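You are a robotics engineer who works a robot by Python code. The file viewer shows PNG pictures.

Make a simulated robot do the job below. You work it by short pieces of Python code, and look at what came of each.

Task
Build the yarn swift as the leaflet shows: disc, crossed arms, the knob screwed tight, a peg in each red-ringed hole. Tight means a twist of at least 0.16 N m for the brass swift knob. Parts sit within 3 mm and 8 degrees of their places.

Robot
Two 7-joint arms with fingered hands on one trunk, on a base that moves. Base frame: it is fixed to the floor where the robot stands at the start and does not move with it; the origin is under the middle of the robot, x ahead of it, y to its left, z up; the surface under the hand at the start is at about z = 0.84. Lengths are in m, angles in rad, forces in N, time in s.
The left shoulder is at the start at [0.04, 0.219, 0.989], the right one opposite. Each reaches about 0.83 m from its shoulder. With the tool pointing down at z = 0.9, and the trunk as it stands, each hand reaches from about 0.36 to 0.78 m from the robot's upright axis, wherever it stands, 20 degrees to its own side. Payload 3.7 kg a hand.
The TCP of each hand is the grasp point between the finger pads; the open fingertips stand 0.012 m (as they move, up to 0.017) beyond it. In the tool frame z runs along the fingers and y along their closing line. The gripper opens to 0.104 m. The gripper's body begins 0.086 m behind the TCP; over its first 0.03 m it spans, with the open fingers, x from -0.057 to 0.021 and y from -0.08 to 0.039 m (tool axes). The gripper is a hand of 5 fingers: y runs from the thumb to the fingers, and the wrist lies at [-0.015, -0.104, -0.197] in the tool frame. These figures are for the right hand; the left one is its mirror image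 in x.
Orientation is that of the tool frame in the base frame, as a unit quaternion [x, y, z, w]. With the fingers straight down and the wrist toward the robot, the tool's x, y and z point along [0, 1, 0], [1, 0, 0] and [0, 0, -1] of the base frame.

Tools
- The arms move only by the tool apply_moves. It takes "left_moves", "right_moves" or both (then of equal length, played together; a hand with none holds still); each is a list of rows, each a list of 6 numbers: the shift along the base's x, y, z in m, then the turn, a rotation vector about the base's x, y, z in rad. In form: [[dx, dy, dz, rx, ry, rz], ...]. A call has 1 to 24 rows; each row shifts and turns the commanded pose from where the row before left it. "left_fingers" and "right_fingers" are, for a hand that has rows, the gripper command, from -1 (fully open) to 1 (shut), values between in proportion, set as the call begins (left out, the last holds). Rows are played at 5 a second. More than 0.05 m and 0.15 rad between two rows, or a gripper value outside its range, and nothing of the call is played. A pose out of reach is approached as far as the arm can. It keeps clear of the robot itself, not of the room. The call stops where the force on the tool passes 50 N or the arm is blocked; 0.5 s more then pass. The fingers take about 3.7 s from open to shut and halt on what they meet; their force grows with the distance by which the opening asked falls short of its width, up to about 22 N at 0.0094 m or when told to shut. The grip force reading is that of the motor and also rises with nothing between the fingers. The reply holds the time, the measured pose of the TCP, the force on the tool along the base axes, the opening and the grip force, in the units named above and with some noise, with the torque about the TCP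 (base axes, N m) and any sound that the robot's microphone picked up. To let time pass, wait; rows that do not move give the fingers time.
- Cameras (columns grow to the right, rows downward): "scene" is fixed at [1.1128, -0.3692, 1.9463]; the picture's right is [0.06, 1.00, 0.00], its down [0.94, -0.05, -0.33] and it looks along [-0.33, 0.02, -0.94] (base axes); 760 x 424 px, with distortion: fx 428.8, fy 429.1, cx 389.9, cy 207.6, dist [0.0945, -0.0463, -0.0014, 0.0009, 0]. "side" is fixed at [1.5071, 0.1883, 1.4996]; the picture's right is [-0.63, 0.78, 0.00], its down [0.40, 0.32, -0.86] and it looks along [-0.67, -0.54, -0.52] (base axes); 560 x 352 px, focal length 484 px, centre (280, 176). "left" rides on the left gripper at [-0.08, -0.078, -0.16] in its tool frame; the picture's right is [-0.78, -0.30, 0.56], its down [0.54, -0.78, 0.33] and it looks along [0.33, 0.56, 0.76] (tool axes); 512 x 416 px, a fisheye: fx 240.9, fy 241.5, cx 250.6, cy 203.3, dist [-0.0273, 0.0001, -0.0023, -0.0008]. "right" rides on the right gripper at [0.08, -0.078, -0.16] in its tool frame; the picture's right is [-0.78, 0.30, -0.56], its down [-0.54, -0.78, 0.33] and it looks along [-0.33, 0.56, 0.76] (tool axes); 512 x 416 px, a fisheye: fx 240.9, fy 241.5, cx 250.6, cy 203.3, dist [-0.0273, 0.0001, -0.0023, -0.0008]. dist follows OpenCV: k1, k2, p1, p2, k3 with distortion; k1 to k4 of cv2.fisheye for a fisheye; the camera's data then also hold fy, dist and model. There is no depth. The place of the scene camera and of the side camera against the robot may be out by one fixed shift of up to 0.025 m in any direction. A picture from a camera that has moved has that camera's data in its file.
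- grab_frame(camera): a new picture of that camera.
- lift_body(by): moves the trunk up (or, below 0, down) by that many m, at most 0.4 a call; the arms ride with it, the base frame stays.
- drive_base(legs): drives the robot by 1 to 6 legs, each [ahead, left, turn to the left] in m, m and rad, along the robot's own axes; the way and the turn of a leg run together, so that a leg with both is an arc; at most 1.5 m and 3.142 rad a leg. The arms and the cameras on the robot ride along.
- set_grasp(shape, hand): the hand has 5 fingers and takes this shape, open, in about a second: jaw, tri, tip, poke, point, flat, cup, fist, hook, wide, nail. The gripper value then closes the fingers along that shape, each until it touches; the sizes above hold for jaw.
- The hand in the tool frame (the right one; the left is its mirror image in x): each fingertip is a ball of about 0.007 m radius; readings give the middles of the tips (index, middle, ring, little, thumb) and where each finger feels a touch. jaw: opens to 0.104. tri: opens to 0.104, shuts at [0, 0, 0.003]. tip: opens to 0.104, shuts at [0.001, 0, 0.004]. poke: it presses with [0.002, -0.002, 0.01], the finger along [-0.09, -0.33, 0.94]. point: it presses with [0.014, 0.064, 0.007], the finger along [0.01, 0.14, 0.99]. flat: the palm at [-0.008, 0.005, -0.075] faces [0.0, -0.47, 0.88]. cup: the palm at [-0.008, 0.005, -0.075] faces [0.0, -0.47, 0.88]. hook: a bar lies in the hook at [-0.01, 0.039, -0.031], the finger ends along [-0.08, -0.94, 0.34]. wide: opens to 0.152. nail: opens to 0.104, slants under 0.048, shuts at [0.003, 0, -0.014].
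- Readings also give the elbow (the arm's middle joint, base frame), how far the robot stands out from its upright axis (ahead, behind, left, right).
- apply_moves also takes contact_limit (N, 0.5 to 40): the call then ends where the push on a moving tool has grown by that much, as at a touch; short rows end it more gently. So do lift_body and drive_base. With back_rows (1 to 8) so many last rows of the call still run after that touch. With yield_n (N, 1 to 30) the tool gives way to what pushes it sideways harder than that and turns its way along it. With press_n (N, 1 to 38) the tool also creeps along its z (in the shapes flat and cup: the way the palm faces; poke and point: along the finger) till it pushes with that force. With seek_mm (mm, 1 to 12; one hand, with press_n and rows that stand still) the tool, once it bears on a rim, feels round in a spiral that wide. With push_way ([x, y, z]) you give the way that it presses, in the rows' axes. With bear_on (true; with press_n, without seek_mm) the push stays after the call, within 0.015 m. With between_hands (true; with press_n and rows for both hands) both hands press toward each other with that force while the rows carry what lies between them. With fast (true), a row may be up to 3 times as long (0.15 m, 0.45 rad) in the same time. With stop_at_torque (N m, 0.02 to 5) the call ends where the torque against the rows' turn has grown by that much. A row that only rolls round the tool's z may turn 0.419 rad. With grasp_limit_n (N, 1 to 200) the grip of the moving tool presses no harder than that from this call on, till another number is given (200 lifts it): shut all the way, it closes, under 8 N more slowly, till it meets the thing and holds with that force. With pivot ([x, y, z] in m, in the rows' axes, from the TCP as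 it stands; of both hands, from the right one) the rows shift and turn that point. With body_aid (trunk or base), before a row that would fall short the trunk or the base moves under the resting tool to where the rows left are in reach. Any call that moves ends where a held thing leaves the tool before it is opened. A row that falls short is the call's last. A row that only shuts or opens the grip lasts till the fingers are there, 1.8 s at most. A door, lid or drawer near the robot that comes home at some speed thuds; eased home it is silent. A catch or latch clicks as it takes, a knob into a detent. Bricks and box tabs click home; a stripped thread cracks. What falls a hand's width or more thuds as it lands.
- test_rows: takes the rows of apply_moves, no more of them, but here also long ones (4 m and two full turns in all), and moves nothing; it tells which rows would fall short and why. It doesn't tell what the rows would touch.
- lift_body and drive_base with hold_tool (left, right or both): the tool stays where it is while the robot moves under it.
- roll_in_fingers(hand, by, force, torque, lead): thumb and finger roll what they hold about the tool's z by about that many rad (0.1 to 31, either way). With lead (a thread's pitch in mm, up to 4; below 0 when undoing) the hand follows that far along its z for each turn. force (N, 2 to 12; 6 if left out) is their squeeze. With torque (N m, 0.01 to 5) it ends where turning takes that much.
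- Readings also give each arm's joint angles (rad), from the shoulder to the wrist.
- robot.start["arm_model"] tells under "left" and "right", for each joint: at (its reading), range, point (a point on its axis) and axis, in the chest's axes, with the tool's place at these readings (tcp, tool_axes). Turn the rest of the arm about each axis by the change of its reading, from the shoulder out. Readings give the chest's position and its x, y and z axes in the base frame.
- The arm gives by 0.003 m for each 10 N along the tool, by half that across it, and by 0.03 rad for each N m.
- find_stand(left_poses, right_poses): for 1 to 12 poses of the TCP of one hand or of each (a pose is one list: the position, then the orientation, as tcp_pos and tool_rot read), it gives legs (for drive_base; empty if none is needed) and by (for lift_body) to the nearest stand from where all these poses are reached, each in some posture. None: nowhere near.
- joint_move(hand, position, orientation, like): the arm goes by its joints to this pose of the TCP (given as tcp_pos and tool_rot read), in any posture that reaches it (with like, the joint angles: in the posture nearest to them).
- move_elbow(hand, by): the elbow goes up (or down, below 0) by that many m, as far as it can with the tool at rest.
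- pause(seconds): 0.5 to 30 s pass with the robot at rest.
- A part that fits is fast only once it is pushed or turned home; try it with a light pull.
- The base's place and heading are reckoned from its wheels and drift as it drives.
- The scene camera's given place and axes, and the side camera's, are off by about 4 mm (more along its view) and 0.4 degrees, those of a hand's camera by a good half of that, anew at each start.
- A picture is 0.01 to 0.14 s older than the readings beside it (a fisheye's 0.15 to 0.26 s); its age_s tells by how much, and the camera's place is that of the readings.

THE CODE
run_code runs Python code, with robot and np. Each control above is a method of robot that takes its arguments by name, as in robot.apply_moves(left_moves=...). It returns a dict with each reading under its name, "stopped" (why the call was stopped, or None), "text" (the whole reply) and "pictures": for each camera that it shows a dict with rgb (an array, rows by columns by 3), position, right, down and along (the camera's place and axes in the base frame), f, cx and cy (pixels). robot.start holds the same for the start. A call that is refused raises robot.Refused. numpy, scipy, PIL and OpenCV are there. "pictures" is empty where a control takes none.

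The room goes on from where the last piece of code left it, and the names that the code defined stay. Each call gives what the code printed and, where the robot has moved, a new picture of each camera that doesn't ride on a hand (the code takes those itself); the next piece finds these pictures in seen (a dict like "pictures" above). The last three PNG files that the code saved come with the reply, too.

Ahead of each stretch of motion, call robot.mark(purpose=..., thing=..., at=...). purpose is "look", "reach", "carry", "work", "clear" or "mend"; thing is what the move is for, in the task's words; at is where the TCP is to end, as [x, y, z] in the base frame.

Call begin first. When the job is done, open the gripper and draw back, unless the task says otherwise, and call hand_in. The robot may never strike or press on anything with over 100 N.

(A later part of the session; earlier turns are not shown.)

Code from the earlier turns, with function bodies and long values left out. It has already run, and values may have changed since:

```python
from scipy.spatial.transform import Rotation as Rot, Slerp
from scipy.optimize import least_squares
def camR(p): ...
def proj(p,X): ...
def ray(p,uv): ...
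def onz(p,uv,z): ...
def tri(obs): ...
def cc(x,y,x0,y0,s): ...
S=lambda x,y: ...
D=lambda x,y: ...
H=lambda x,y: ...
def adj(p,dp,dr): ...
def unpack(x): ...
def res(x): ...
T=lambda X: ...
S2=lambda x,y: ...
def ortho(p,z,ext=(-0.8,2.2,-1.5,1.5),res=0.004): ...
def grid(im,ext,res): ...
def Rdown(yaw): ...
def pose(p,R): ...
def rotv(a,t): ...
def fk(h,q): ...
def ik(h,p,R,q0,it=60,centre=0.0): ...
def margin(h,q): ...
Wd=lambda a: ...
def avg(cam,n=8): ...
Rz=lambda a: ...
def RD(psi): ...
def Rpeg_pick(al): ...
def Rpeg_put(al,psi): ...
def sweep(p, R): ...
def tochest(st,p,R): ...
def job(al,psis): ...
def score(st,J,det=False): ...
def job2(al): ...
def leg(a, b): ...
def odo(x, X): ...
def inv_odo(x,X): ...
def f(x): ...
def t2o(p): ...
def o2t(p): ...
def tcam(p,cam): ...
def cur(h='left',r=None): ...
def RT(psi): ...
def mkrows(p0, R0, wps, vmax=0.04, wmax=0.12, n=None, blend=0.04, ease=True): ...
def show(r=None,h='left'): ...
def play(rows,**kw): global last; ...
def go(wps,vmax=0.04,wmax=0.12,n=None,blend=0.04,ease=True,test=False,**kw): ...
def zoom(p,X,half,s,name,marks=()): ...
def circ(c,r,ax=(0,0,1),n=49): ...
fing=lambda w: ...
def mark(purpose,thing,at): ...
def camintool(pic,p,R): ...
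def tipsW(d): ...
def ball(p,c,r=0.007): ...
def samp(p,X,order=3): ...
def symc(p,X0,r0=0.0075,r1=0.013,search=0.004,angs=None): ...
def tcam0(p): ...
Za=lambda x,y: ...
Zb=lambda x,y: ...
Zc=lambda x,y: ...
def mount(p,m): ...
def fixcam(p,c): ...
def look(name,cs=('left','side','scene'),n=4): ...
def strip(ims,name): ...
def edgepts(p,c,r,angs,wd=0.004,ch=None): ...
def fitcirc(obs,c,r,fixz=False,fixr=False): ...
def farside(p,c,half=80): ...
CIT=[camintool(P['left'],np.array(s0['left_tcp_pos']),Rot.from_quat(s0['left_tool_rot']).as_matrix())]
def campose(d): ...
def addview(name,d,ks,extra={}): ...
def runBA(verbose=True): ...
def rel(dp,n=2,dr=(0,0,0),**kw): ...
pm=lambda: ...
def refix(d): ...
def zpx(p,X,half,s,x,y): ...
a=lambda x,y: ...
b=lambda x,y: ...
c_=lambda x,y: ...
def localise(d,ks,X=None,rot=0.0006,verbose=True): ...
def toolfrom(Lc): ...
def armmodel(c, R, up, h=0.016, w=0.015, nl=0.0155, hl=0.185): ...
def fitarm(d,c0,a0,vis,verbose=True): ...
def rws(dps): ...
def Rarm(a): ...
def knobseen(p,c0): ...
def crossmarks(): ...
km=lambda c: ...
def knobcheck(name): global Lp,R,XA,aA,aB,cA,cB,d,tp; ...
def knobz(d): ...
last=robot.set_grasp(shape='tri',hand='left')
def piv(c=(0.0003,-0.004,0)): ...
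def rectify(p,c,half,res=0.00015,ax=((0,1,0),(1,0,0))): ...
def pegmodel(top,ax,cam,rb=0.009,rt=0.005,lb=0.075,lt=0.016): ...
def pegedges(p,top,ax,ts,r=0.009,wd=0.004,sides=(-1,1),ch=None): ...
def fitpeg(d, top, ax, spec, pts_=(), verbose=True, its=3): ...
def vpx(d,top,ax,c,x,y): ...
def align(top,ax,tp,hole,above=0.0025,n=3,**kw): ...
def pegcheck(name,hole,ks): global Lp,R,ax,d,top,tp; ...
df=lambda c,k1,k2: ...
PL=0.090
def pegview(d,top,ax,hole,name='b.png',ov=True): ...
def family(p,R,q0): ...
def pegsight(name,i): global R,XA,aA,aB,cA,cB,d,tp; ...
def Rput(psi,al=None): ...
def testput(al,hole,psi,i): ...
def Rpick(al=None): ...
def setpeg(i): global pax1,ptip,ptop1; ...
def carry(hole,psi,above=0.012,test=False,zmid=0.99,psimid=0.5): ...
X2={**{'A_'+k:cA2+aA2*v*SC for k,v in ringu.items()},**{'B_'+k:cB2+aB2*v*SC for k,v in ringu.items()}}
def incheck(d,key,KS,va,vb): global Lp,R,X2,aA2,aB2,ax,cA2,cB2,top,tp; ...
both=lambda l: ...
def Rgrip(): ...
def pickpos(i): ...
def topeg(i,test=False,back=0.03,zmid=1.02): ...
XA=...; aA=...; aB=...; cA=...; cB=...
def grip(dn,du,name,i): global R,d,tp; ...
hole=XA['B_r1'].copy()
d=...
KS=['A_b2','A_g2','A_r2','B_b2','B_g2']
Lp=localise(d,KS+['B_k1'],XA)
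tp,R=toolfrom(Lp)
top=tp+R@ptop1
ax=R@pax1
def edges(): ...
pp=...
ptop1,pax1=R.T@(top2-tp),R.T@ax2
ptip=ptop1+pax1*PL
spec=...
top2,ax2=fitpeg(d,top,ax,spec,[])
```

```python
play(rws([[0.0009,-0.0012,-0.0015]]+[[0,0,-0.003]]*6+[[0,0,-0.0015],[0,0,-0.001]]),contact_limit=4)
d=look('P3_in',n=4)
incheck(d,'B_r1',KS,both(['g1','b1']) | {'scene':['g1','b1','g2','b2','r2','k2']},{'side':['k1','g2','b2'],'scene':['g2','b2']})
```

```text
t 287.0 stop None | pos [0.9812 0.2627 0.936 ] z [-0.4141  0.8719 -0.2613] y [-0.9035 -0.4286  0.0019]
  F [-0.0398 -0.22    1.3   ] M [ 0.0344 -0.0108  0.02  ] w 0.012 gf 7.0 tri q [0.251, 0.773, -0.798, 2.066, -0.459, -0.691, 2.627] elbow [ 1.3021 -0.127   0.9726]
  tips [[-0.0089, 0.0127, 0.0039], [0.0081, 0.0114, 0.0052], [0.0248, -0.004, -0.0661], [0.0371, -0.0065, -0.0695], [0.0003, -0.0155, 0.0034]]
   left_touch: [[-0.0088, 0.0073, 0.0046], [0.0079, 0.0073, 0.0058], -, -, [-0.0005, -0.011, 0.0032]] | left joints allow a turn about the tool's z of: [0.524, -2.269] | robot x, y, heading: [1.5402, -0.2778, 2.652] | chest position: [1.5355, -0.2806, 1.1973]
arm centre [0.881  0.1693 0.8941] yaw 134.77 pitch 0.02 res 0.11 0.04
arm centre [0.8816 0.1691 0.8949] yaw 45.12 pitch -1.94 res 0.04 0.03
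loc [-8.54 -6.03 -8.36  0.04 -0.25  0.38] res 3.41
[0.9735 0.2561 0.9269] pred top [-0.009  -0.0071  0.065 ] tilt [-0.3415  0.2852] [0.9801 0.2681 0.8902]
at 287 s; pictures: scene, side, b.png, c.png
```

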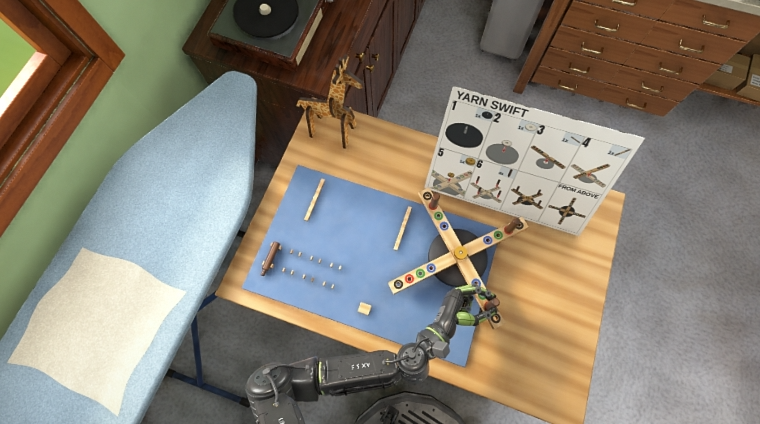

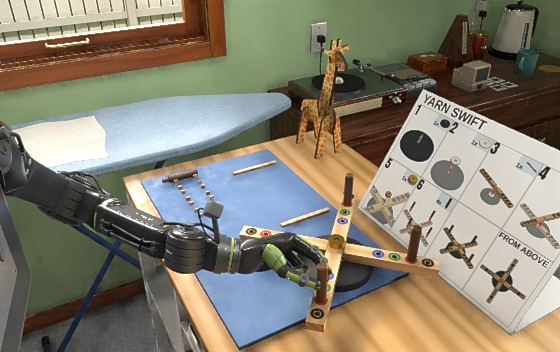

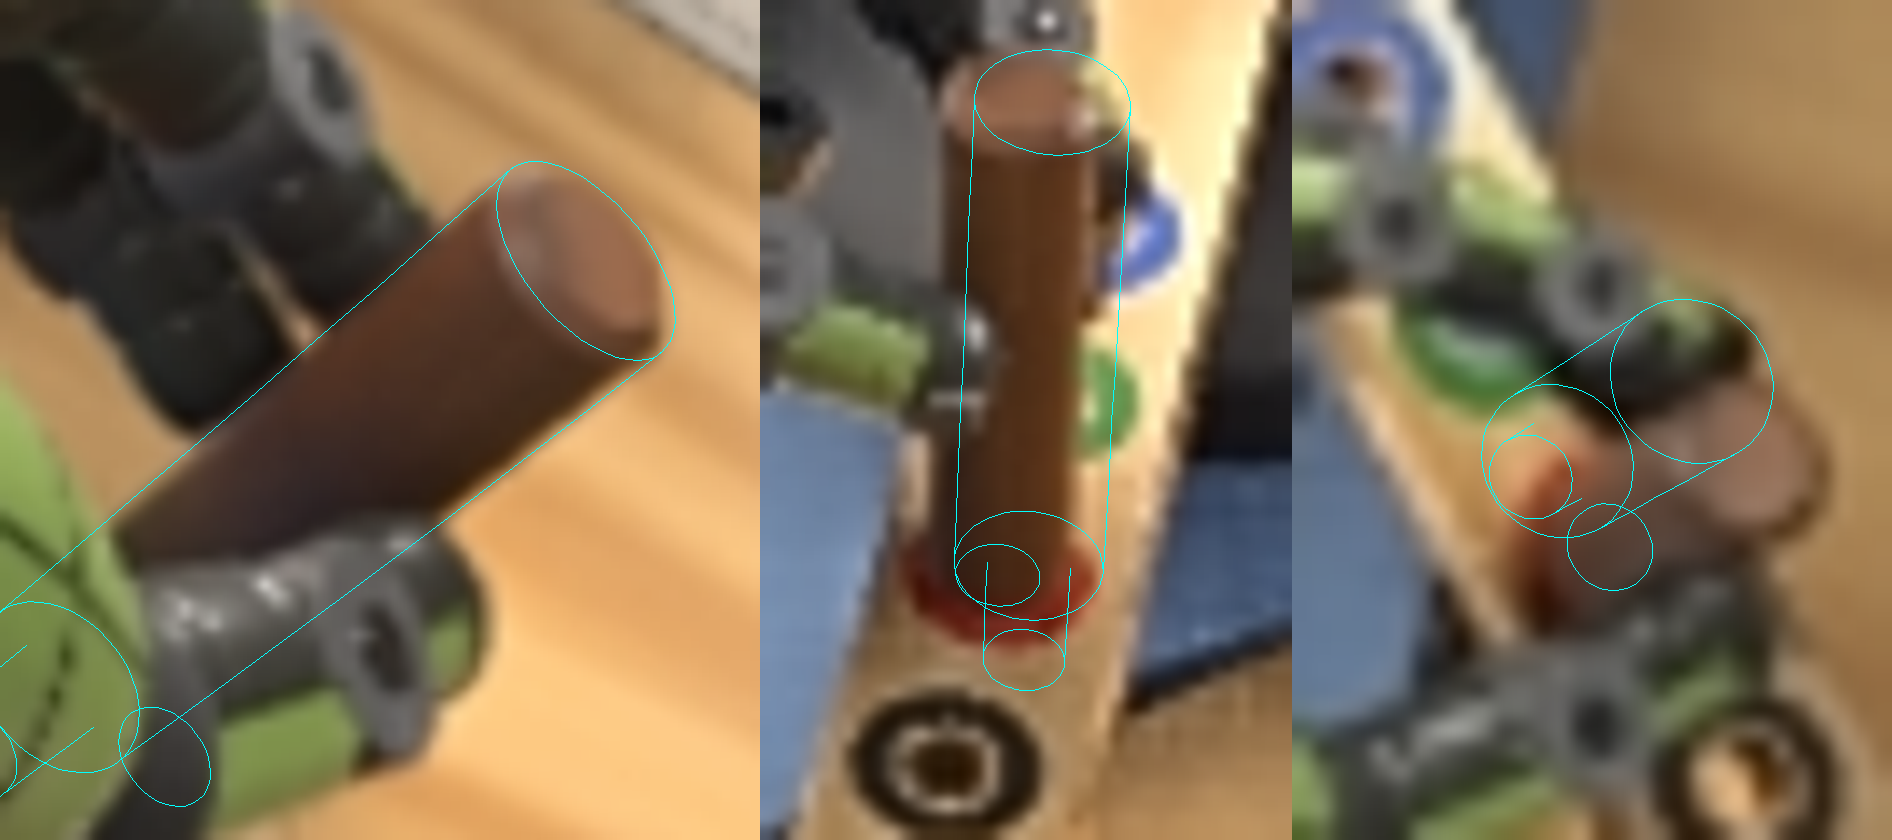

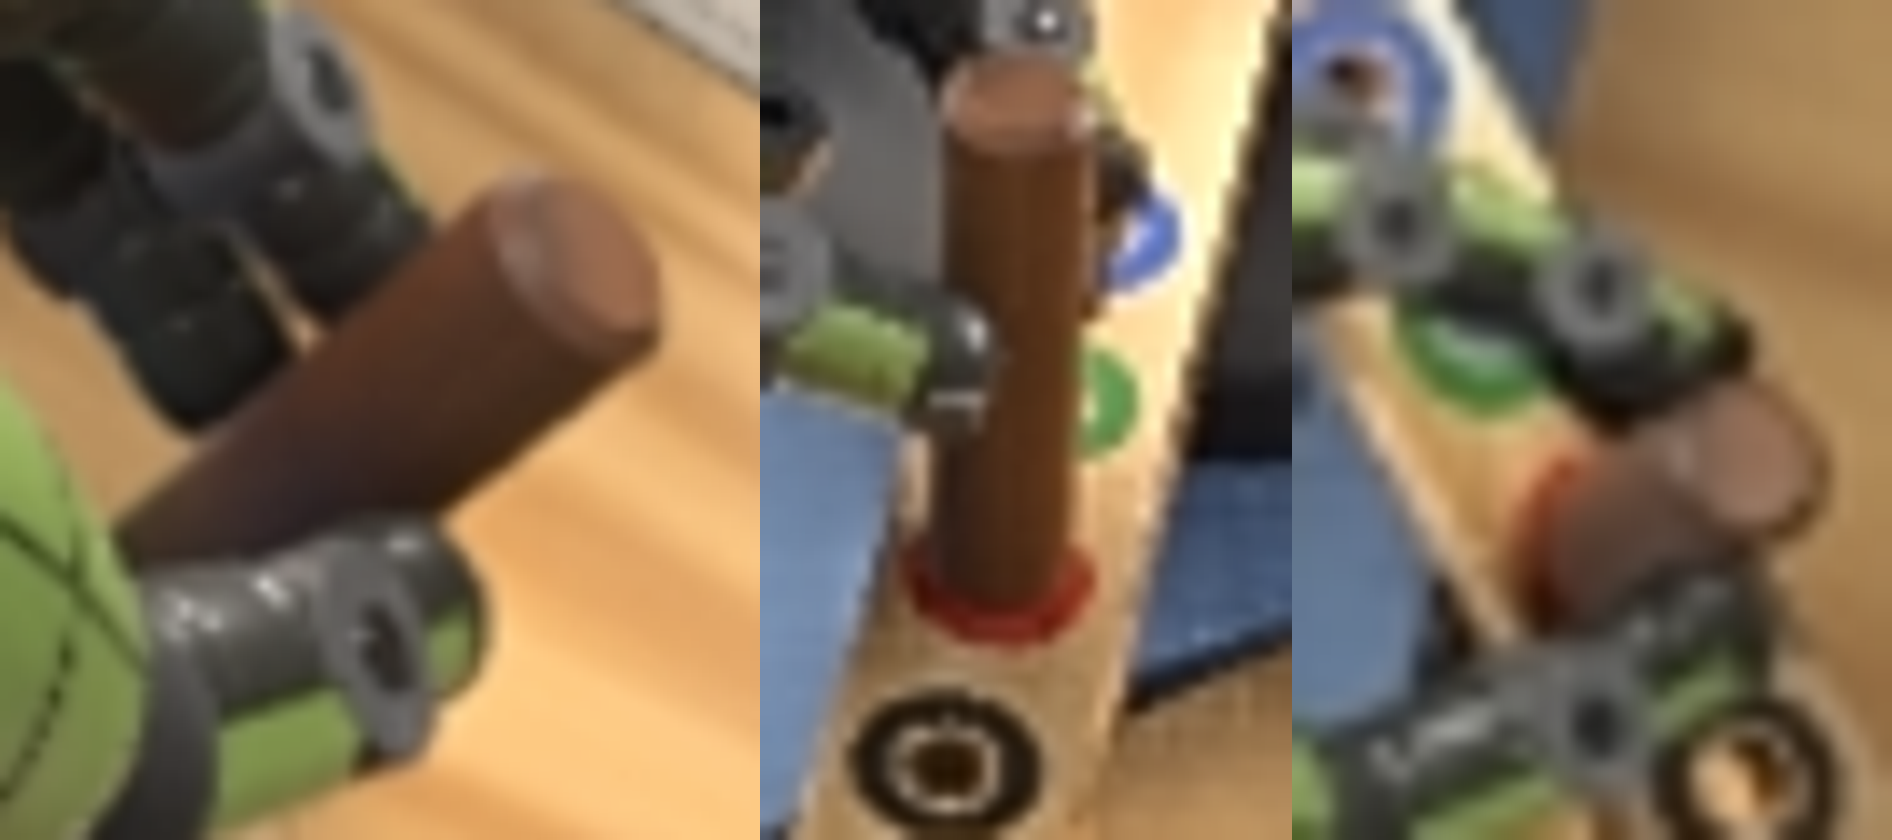

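```python
zoom(d['left'],(130,170),(130,100),5,'a.png',[X2[k][None] for k in X2])
Lp=localise(d,['A_r2','A_k2','B_b2','B_g2'],X2); tp,R=toolfrom(Lp); top=tp+R@ptop1; ax=R@pax1; print(tp,'pred top',top-X2['B_r1'])
pegview(d,top,ax,X2['B_r1'])
```

```text
a.png origin 0 70 scale 5
loc [-6.44 -6.04 -7.02 -0.11 -0.6  -0.19] res 0.94
[0.9757 0.2561 0.9282] pred top [-0.0068 -0.0071  0.0662]
at 287 s; pictures: a.png, b.png
```

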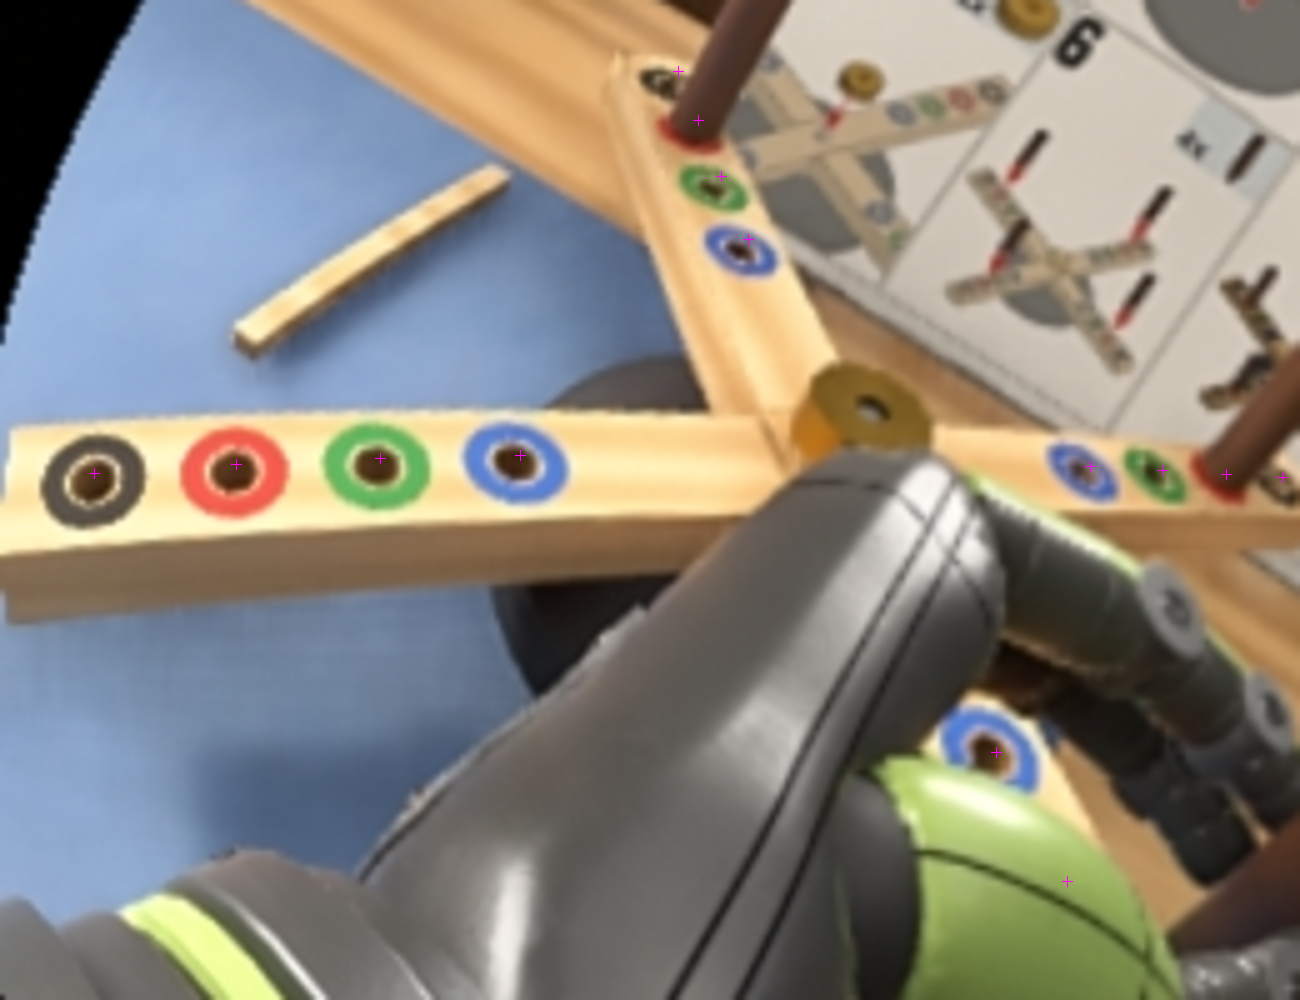

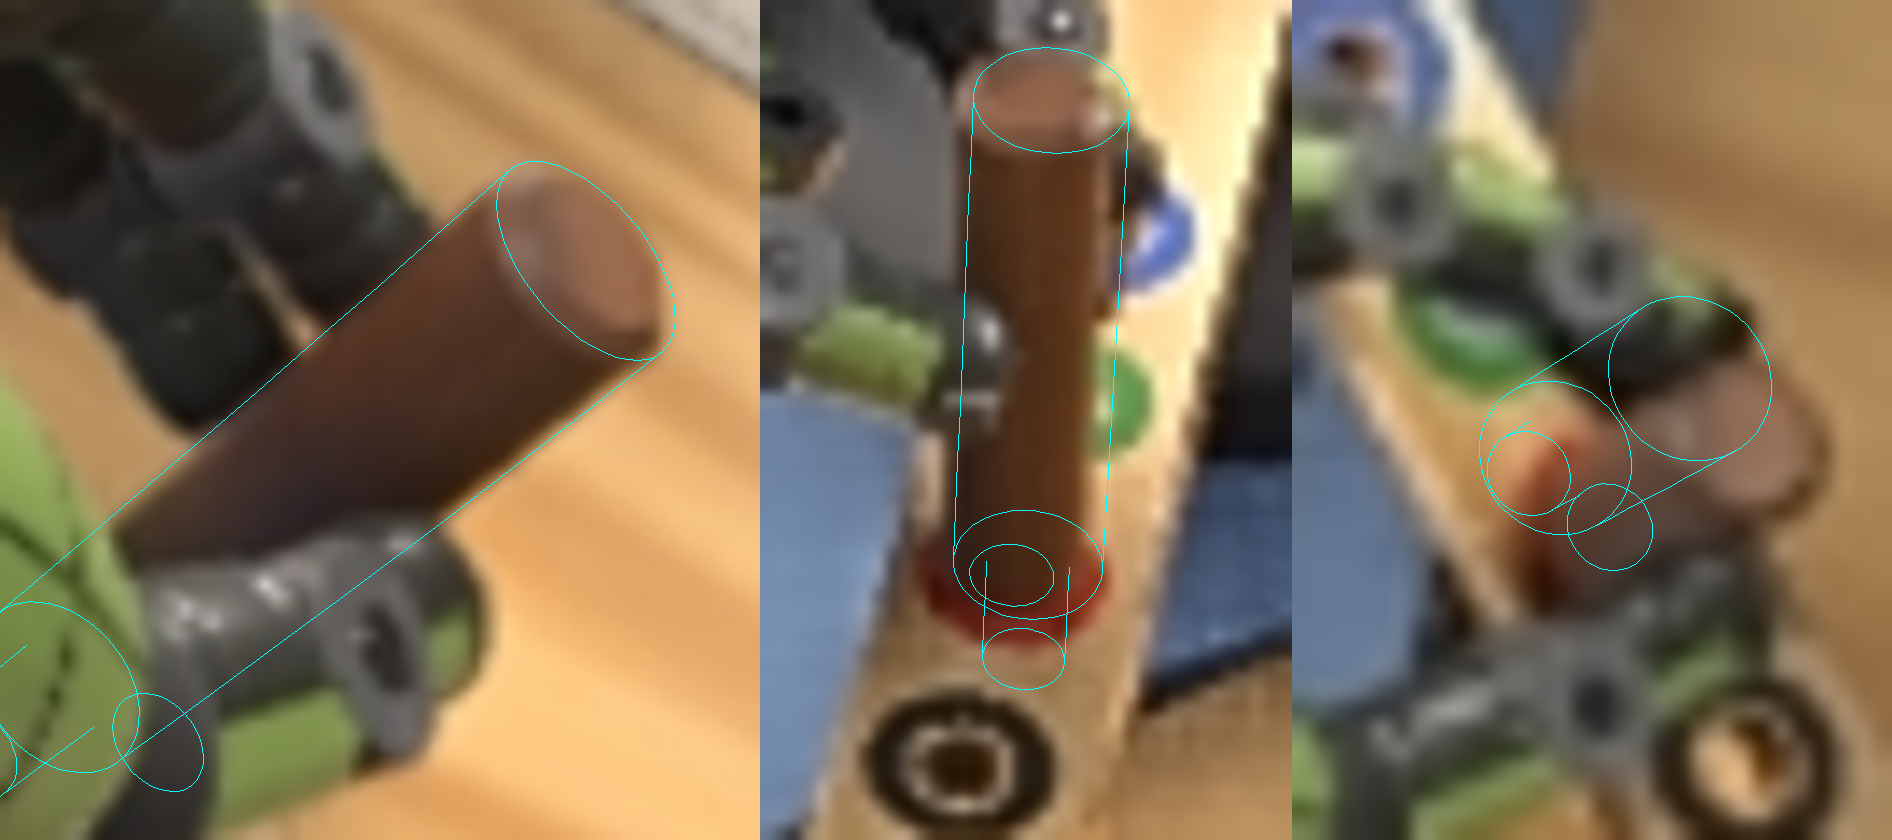

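```python
u1=vpx(d,top,ax,'side',1034,100); u2=vpx(d,top,ax,'scene',1750,444)
s=least_squares(lambda X:np.r_[proj(d['side'],X)[0]-u1,proj(d['scene'],X)[0]-u2],top,x_scale=0.001); print(s.x,s.fun,s.x-X2['B_r1'])
for k in ['A_r2','A_k2','A_g2','A_b2','B_b2','B_g2','A_b1']: print(k,proj(d['left'],X2[k])[0],symc(d['left'],X2[k],0.008,0.0135))
```

```text
[0.9801 0.2674 0.9644] [ 0.136  -0.0373 -0.1262  0.15  ] [-0.     -0.0008  0.0742]
A_r2 [ 46.7923 162.4012] (array([0.9809, 0.0709, 0.894 ]), array([ 46.3657, 163.7116]), 12.20496952689231)
A_k2 [ 18.3549 164.1919] (array([1.0018, 0.0499, 0.894 ]), array([ 18.1576, 165.5587]), 13.689746623672567)
A_g2 [ 75.6046 161.2554] (array([0.9602, 0.0919, 0.894 ]), array([ 74.9429, 162.5618]), 9.033307625823486)
A_b2 [103.6232 160.6838] (array([0.9394, 0.1129, 0.894 ]), array([102.7003, 161.9476]), 7.369503274405317)
B_b2 [149.2208 117.4642] (array([0.818 , 0.1156, 0.8976]), array([153.1353, 116.7775]), 40.24571516885338)
B_g2 [143.7665 104.7394] (array([0.7939, 0.0923, 0.8986]), array([147.236 , 103.0402]), 29.599237660724135)
A_b1 [217.6217 162.8887] (array([0.8292, 0.2247, 0.8941]), array([216.2745, 163.9712]), 9.901144778585204)
at 287 s; pictures: none, as the robot has not moved
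```

```python
mark('clear','peg',cur()[0]+[0,0,0.004])
play(rws([[0,0,0.003],[0,0,0.001]]+[[0,0,0]]*3),left_fingers=fing(0.034))
if last['left_grip_width']>0.03 and not last.get('left_touch') and topeg(0):
    pegsight('P4_hi',0)
    cA,aA=fitarm(d,cA,aA,both(['g1','b1','k2','g2','b2','r2'])); cB,aB=fitarm(d,cB,aB,{'side':['k1','g2','b2'],'scene':['k1','g1','b1','g2','b2']}); XA=crossmarks(); print(XA['A_r2'])
```

```text
t 288.5 stop None | pos [0.9821 0.2639 0.9393] z [-0.4141  0.8719 -0.2613] y [-0.9035 -0.4286  0.0019]
  F [0.2435 0.5922 0.3   ] M [-0.018  0.026  0.01 ] w 0.033 gf 0.0 tri q [0.26, 0.777, -0.799, 2.077, -0.445, -0.702, 2.618] elbow [ 1.303  -0.1251  0.9735]
  tips [[-0.0086, 0.024, 0.0035], [0.0082, 0.0234, 0.0044], [0.0252, -0.007, -0.0568], [0.0367, -0.0078, -0.0625], [-0.0008, -0.0248, 0.0033]]
   left_mean force: [-0.04, -0.05, -0.1] | left joints allow a turn about the tool's z of: [0.524, -2.269] | robot x, y, heading: [1.5402, -0.2778, 2.652] | chest position: [1.5355, -0.2806, 1.1973]
21 every row is in reach
t 293.2 stop None | pos [ 1.0221 -0.2864  0.8846] z [ 0.229  -0.0684 -0.971 ] y [ 0.0015 -0.9975  0.0707]
  F [ 0.2083 -0.3558  0.6   ] M [-0.0232 -0.0276  0.    ] w 0.0329 gf 0.0 tri q [0.63, 1.251, -0.726, 1.354, 0.667, -1.794, 1.674] elbow [ 1.2802 -0.209   1.1154]
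  tips [[-0.0086, 0.024, 0.0035], [0.0082, 0.0234, 0.0044], [0.024, -0.0069, -0.0549], [0.0375, -0.0082, -0.0621], [-0.0008, -0.0248, 0.0033]]
   left joints allow a turn about the tool's z of: [2.618, -1.047] | robot x, y, heading: [1.5402, -0.2778, 2.652] | chest position: [1.5352, -0.2815, 1.1962]
tcp [ 1.0213 -0.2841  0.8845] [ 1.0221 -0.2864  0.8846]
0 0.89 0.09
arm centre [0.8812 0.1693 0.8943] yaw 134.86 pitch -0.10 res 0.14 0.06
arm centre [0.8812 0.1691 0.8945] yaw 45.24 pitch -0.06 res 0.09 0.04
[0.9798 0.0702 0.8945]
at 293 s; pictures: scene, side, a.png
```

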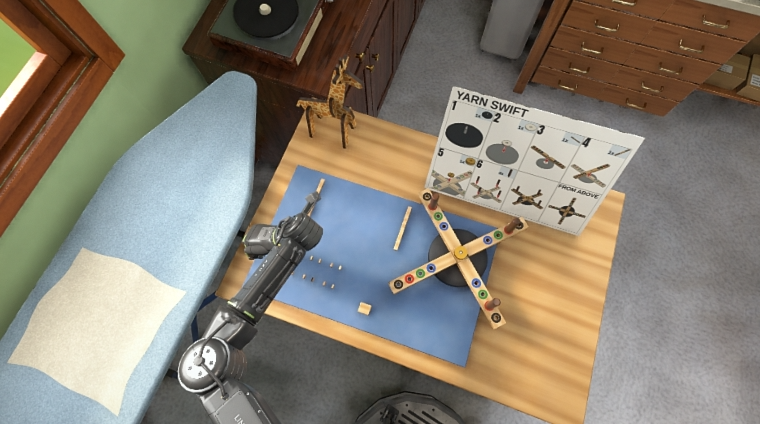

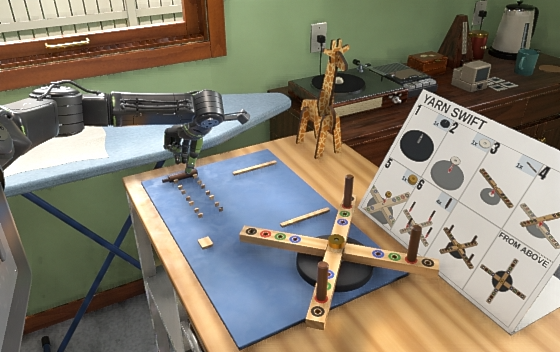

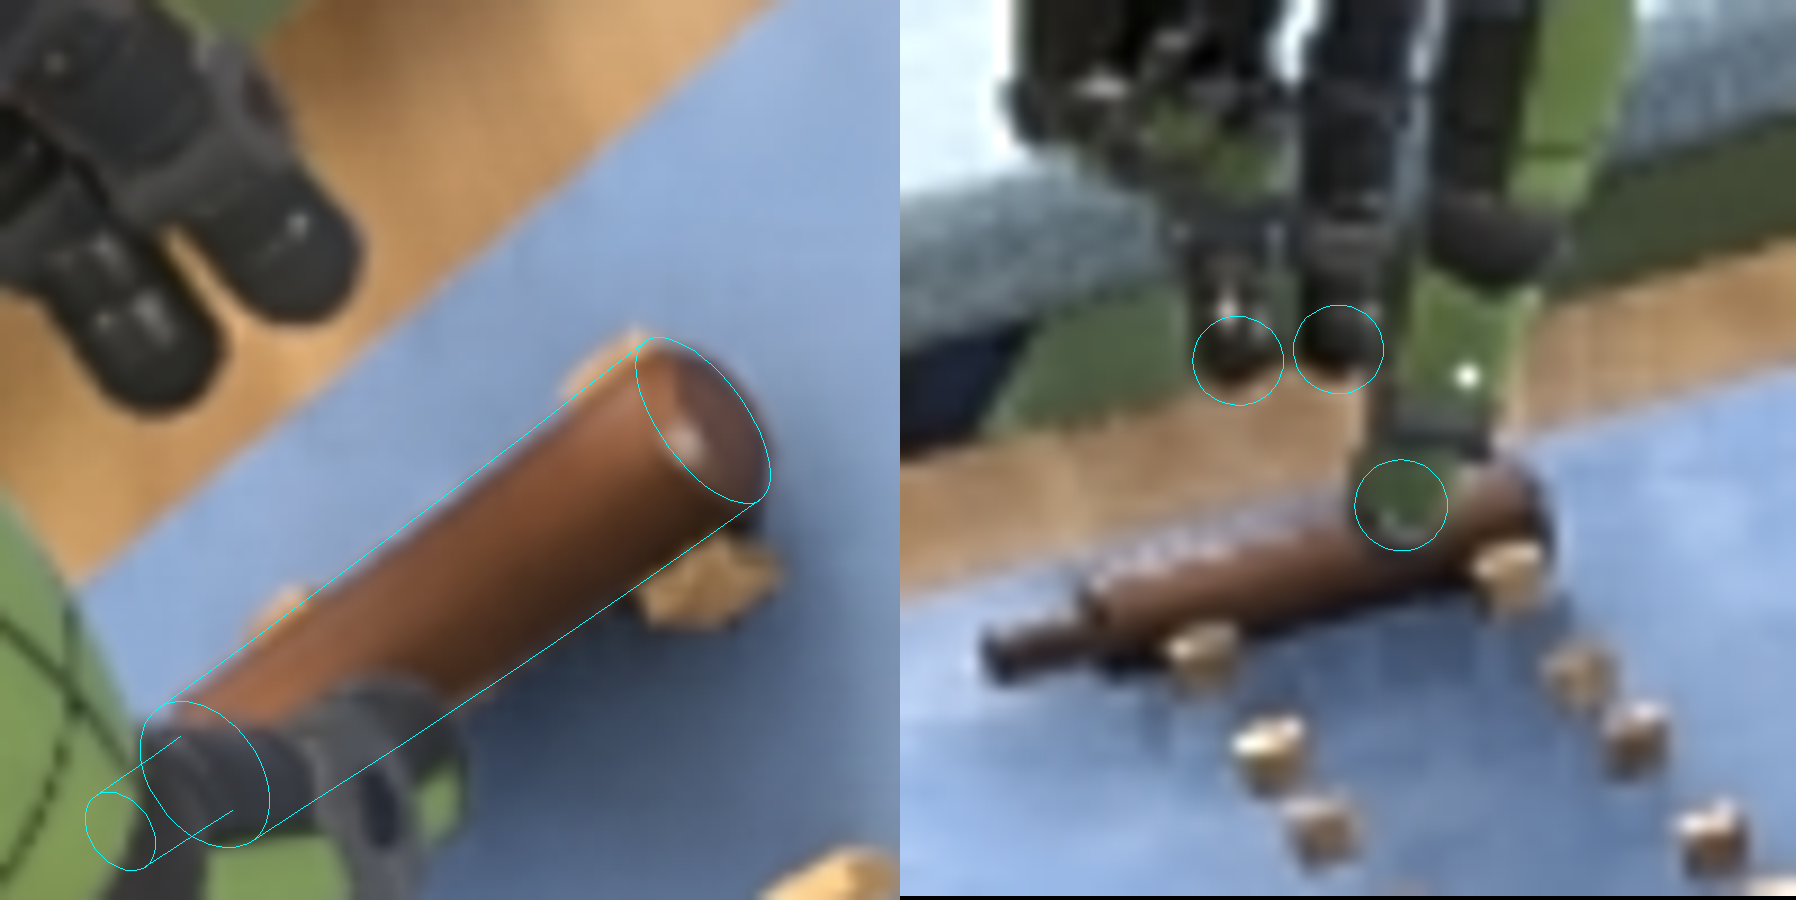

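```python
hole=XA['A_r2'].copy()
for psi in (-80,-70,-60,-50,-40,-30,-20,-10):
    out=[]
    for zmid,pm in ((0.99,0.5),(0.98,0.35),(0.99,0.65)):
        p,R0=cur(); Rp=Rput(psi); tg=hole+[0,0,0.012]-Rp@ptip
        wps=[(p+[0,0,0.017],R0),(tg+[0,0,0.035],Rp),(tg-[0,0,0.03],Rp)]
        mid=0.5*(wps[0][0]+wps[1][0]); mid[2]=zmid
        wps.insert(1,(mid,Slerp([0,1],Rot.from_matrix([R0,Rp]))(pm).as_matrix()))
        rows=mkrows(p,R0,wps,0.035,0.12,None,0.02)
        if len(rows)>24: out.append('long'); continue
        out.append((len(rows),robot.test_rows(left_moves=rows)['text'].split('\n')[0][:130]))
    q=tg-[0,0,0.03]
    print(psi,out,'\n   palm',q+Rp@[0.058,0,-0.06],'knuckle',q+Rp@[0.051,0.025,-0.04],'wrist',q+Rp@[0.015,-0.104,-0.197])
```

```text
-80 [(22, 'every row is in reach'), (22, 'every row is in reach'), (22, 'every row is in reach')] 
   palm [ 0.9937 -0.0076  0.8986] knuckle [0.9654 0.0088 0.9   ] wrist [ 1.117  -0.1081  0.9769]
-70 [(21, 'every row is in reach'), (21, 'every row is in reach'), (21, 'every row is in reach')] 
   palm [ 1.007  -0.0041  0.8986] knuckle [0.9763 0.0073 0.9   ] wrist [ 1.1459 -0.0816  0.9769]
-60 [(20, 'every row is in reach'), (20, 'every row is in reach'), (20, 'every row is in reach')] 
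   palm [1.0195 0.0018 0.8986] knuckle [0.9873 0.0076 0.9   ] wrist [ 1.1697 -0.0505  0.9769]
-50 [(19, 'every row is in reach'), (20, 'every row is in reach'), (19, 'every row is in reach')] 
   palm [1.0308 0.0097 0.8986] knuckle [0.998  0.0098 0.9   ] wrist [ 1.1878 -0.0157  0.9769]
-40 [(19, 'every row is in reach'), (19, 'every row is in reach'), (19, 'every row is in reach')] 
   palm [1.0405 0.0195 0.8986] knuckle [1.0082 0.0139 0.9   ] wrist [1.1996 0.0218 0.9769]
-30 [(18, 'every row is in reach'), (19, 'every row is in reach'), (19, 'every row is in reach')] 
   palm [1.0484 0.0308 0.8986] knuckle [1.0176 0.0197 0.9   ] wrist [1.2046 0.0607 0.9769]
-20 [(18, 'every row is in reach'), (19, 'every row is in reach'), (18, 'every row is in reach')] 
   palm [1.0542 0.0433 0.8986] knuckle [1.0258 0.027  0.9   ] wrist [1.2029 0.0998 0.9769]
-10 [(18, 'every row is in reach'), (19, 'every row is in reach'), (18, 'every row is in reach')] 
   palm [1.0577 0.0566 0.8986] knuckle [1.0326 0.0357 0.9   ] wrist [1.1943 0.1381 0.9769]
at 293 s; pictures: scene, side
```

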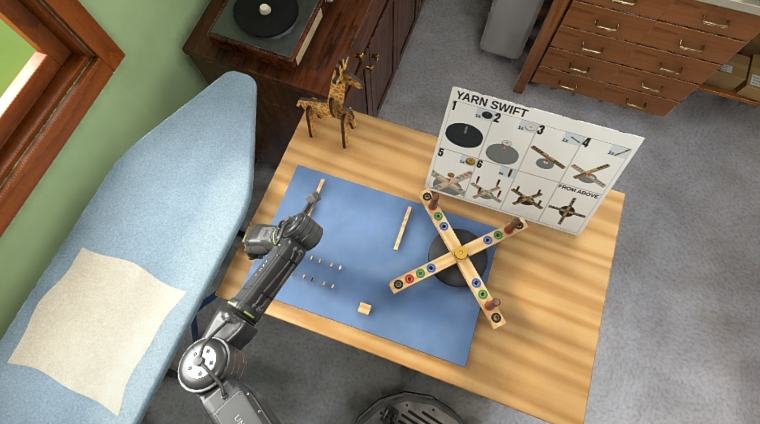

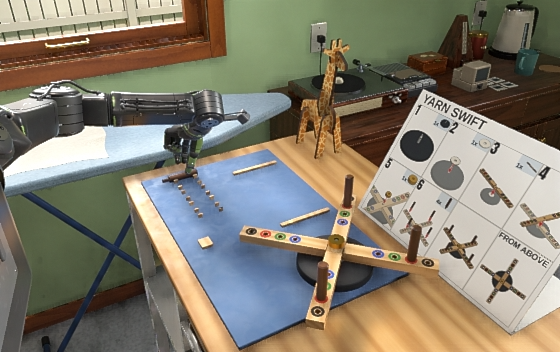

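```python
grip(0.0008,0.0012,'P4_grip',0)
ptop1=np.array([-0.029,-0.0003,-0.002]); pax1=np.array([0.963,0.005,0.269]); pax1/=np.linalg.norm(pax1); ptip=ptop1+pax1*PL
carry(hole,-52,test=True)
```

```text
t 295.1 stop stopped in row 7 (left hand): the force on the tool changed by as much as was asked; the commanded pose now lies on the row's line, as far along as the tool got | pos [ 1.0231 -0.2845  0.8622] z [ 0.229  -0.0684 -0.971 ] y [ 0.0015 -0.9975  0.0707]
  F [-0.192  -0.0562  0.6   ] M [-0.018  0.026  0.04 ] w 0.033 gf 0.0 tri q [0.593, 1.229, -0.735, 1.332, 0.658, -1.751, 1.7] elbow [ 1.2802 -0.2083  1.1074]
  tips [[-0.0086, 0.024, 0.0035], [0.0082, 0.0234, 0.0044], [0.024, -0.0069, -0.0549], [0.0375, -0.0082, -0.0621], [-0.0008, -0.0248, 0.0033]]
   left_touch: [-, -, -, -, [-0.0039, -0.0281, 0.012]] | left joints allow a turn about the tool's z of: [2.618, -1.047] | robot x, y, heading: [1.5402, -0.2778, 2.652] | chest position: [1.5353, -0.2815, 1.1962] | stopped in row 7 (left hand): the force on the tool changed by as much as was asked; the commanded pose now lies on the row's line, as far along as the tool got
t 296.6 stop None | pos [ 1.023  -0.2842  0.8621] z [ 0.229  -0.0684 -0.971 ] y [ 0.0015 -0.9975  0.0707]
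  F [ 0.508   0.0444 -0.5   ] M [ 0.0264 -0.0548 -0.02  ] w 0.0127 gf 6.9 tri q [0.593, 1.227, -0.735, 1.332, 0.656, -1.751, 1.7] elbow [ 1.2793 -0.2021  1.1043]
  tips [[-0.0085, 0.0125, 0.0044], [0.0098, 0.012, 0.0045], [0.0253, -0.0073, -0.0588], [0.0368, -0.0085, -0.067], [0.0, -0.0159, 0.0036]]
   left_mean force: [0.03, -0.15, 0.22] | left_touch: [[-0.0092, 0.0067, 0.0036], [0.0082, 0.0067, 0.0053], -, -, [0.0004, -0.0096, 0.0033]] | left joints allow a turn about the tool's z of: [2.618, -1.047] | robot x, y, heading: [1.5402, -0.2778, 2.652] | chest position: [1.5353, -0.2814, 1.1962]
[ 1.0235 -0.2837  0.863 ]
[array([ 1.0149, -0.2913,  0.857 ]), array([ 1.0322, -0.2911,  0.8593]), None, None, array([ 1.0241, -0.2748,  0.8583])]
23 every row is in reach
tip [ 1.0841 -0.2839  0.89  ] palm [ 1.0659 -0.2783  0.97  ] wrist [ 0.9933 -0.166   1.0864]
tip [ 1.0821 -0.2729  0.8981] palm [ 1.0681 -0.2689  0.979 ] wrist [ 1.0044 -0.158   1.1018]
tip [ 1.0781 -0.2526  0.9038] palm [ 1.0715 -0.2521  0.9857] wrist [ 1.0247 -0.1445  1.1187]
tip [ 1.0735 -0.2319  0.9095] palm [ 1.0742 -0.2352  0.9916] wrist [ 1.045  -0.1325  1.1331]
tip [ 1.0682 -0.2109  0.9153] palm [ 1.0761 -0.2184  0.9968] wrist [ 1.0649 -0.1216  1.145 ]
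tip [ 1.0625 -0.1895  0.9214] palm [ 1.0771 -0.2014  1.0014] wrist [ 1.0841 -0.1118  1.1542]
tip [ 1.0563 -0.1676  0.9277] palm [ 1.0772 -0.1842  1.0054] wrist [ 1.1024 -0.1029  1.1609]
tip [ 1.0496 -0.1454  0.9343] palm [ 1.0765 -0.1668  1.009 ] wrist [ 1.1195 -0.0947  1.1651]
tip [ 1.0424 -0.1227  0.9405] palm [ 1.0747 -0.1491  1.0113] wrist [ 1.135  -0.0871  1.166 ]
tip [ 1.035  -0.0996  0.9407] palm [ 1.072 -0.131  1.007] wrist [ 1.1489 -0.0798  1.1583]
tip [ 1.0273 -0.076   0.9391] palm [ 1.0683 -0.1125  1.0003] wrist [ 1.1609 -0.0726  1.1462]
tip [ 1.0194 -0.0521  0.9381] palm [ 1.0637 -0.0935  0.9935] wrist [ 1.1708 -0.0655  1.132 ]
tip [ 1.0113 -0.0277  0.9376] palm [ 1.0582 -0.074   0.9868] wrist [ 1.1784 -0.058   1.1162]
tip [ 1.0031 -0.003   0.9377] palm [ 1.0517 -0.0539  0.9803] wrist [ 1.1836 -0.0502  1.0988]
tip [0.995  0.022  0.9385] palm [ 1.0445 -0.0331  0.9741] wrist [ 1.1863 -0.0417  1.0801]
tip [0.9869 0.0474 0.9398] palm [ 1.0364 -0.0118  0.9682] wrist [ 1.1865 -0.0324  1.0604]
tip [0.9807 0.0674 0.9341] palm [1.0296 0.0054 0.9568] wrist [ 1.1848 -0.0244  1.0372]
tip [0.9798 0.0702 0.9165] palm [1.0287 0.0078 0.9383] wrist [ 1.1844 -0.0233  1.0171]
tip [0.9798 0.0702 0.9065] palm [1.0287 0.0078 0.9284] wrist [ 1.1844 -0.0233  1.0071]
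at 297 s; pictures: scene, side, a.png
```

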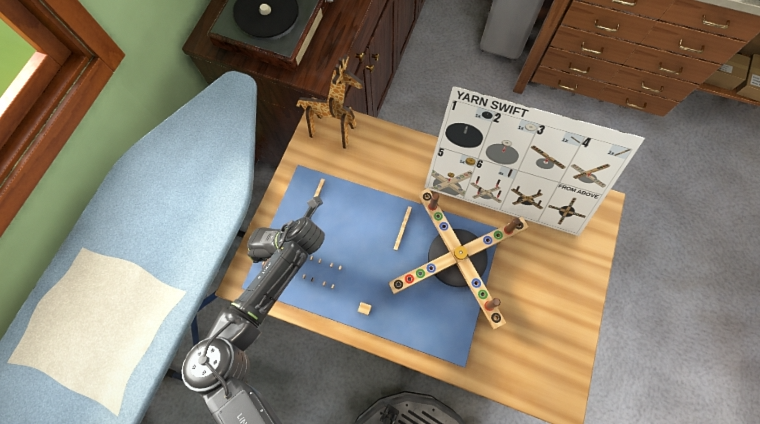

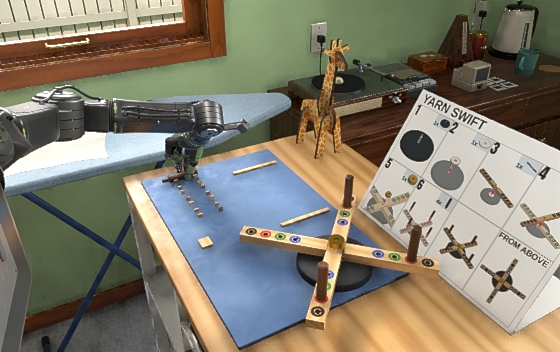

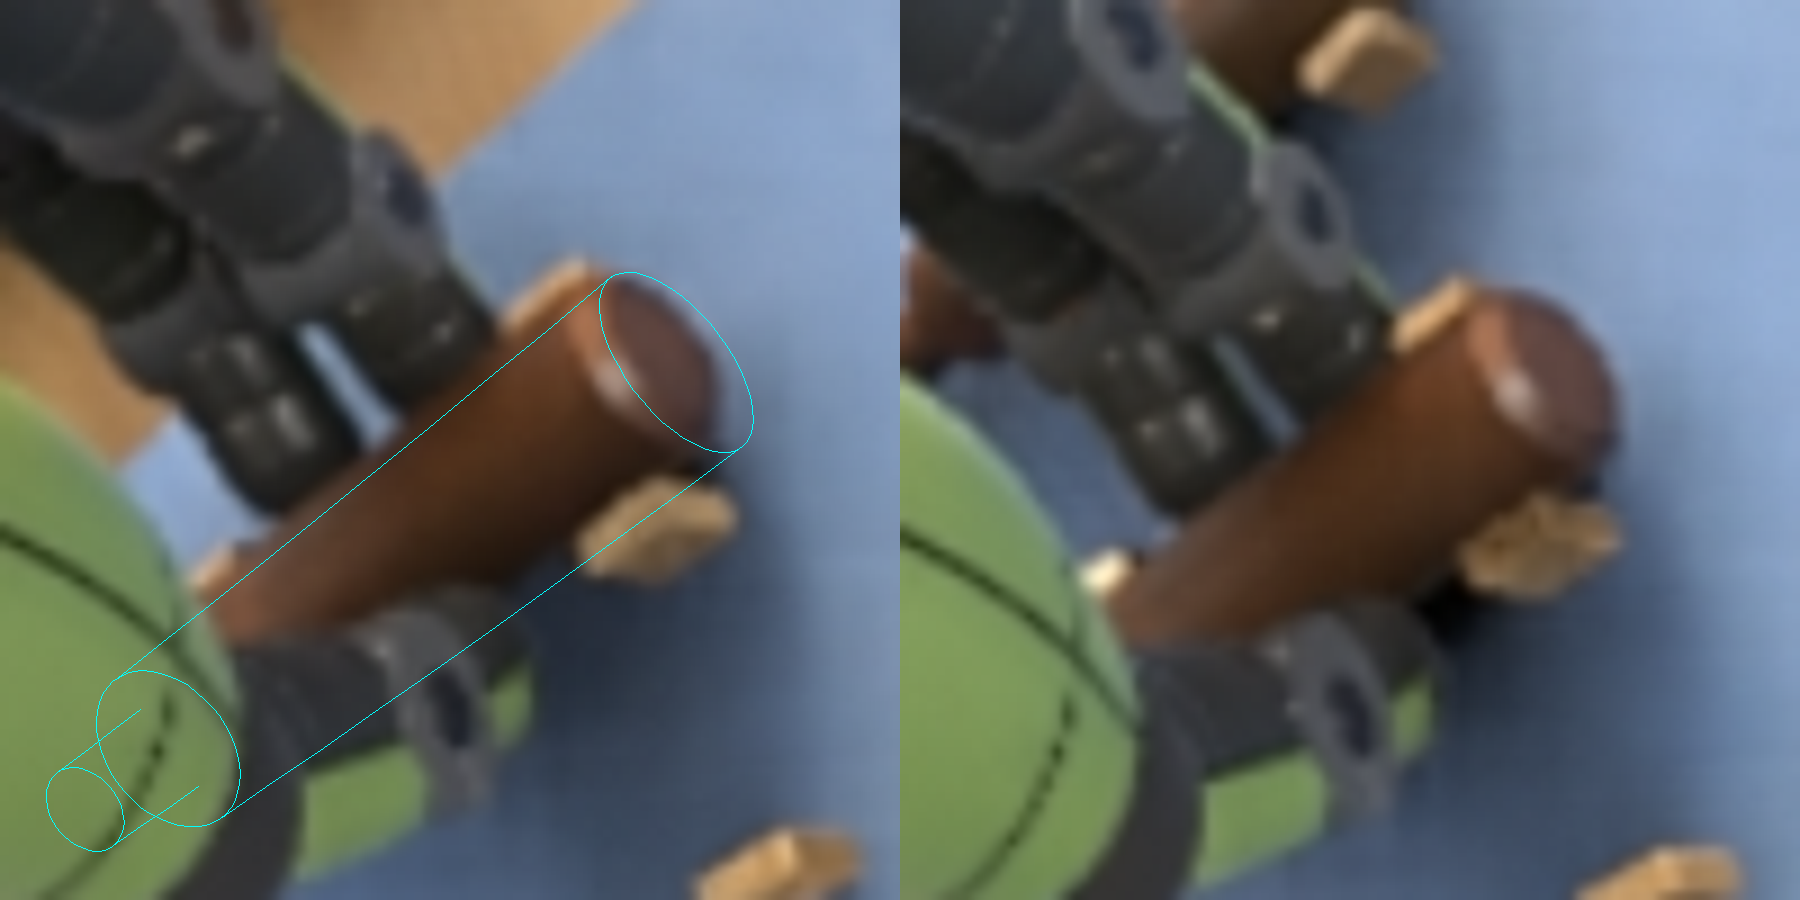

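```python
ptop1=np.array([-0.030,-0.0001,-0.002]); ptip=ptop1+pax1*PL
if carry(hole,-52):
    d=look('P4_over',n=4); CIT.append(camintool(d['raw_left'],*d['pose']))
    im=zoom(d['left'],(256,208),(256,208),2.5,'a.png',[XA[k][None] for k in XA])
    print({k:np.round(proj(d['left'],XA[k])[0]) for k in XA})
```

```text
23 every row is in reach
t 303.2 stop None | pos [0.9836 0.0652 0.9683] z [-0.5909  0.7597 -0.2715] y [-0.7891 -0.6143 -0.0017]
  F [ 0.3441 -0.1077 -0.4   ] M [ 0.004  0.022 -0.02 ] w 0.0131 gf 7.0 tri q [-0.337, 0.503, 0.251, 2.201, 0.443, -0.548, 1.541] elbow [ 1.4558 -0.1025  0.9295]
  tips [[-0.0085, 0.0125, 0.0044], [0.0098, 0.012, 0.0045], [0.0254, -0.0046, -0.0659], [0.0367, -0.0051, -0.0708], [0.0, -0.0159, 0.0036]]
   left_touch: [[-0.0092, 0.0067, 0.0034], [0.0084, 0.0072, 0.0051], -, -, [-0.0001, -0.0101, 0.0034]] | left joints allow a turn about the tool's z of: [5.76, -2.094] | robot x, y, heading: [1.5402, -0.2778, 2.652] | chest position: [1.5357, -0.2812, 1.1954]
a.png origin 0 0 scale 2.5
{'A_k1': array([340., 257.]), 'A_r1': array([334., 258.]), 'A_g1': array([327., 260.]), 'A_b1': array([319., 262.]), 'A_b2': array([254., 277.]), 'A_g2': array([236., 281.]), 'A_r2': array([214., 285.]), 'A_k2': array([189., 288.]), 'B_k1': array([343., 369.]), 'B_r1': array([335., 353.]), 'B_g1': array([326., 335.]), 'B_b1': array([317., 317.]), 'B_b2': array([270., 223.]), 'B_g2': array([262., 208.]), 'B_r2': array([254., 193.]), 'B_k2': array([247., 180.])}
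at 303 s; pictures: scene, side, a.png
```

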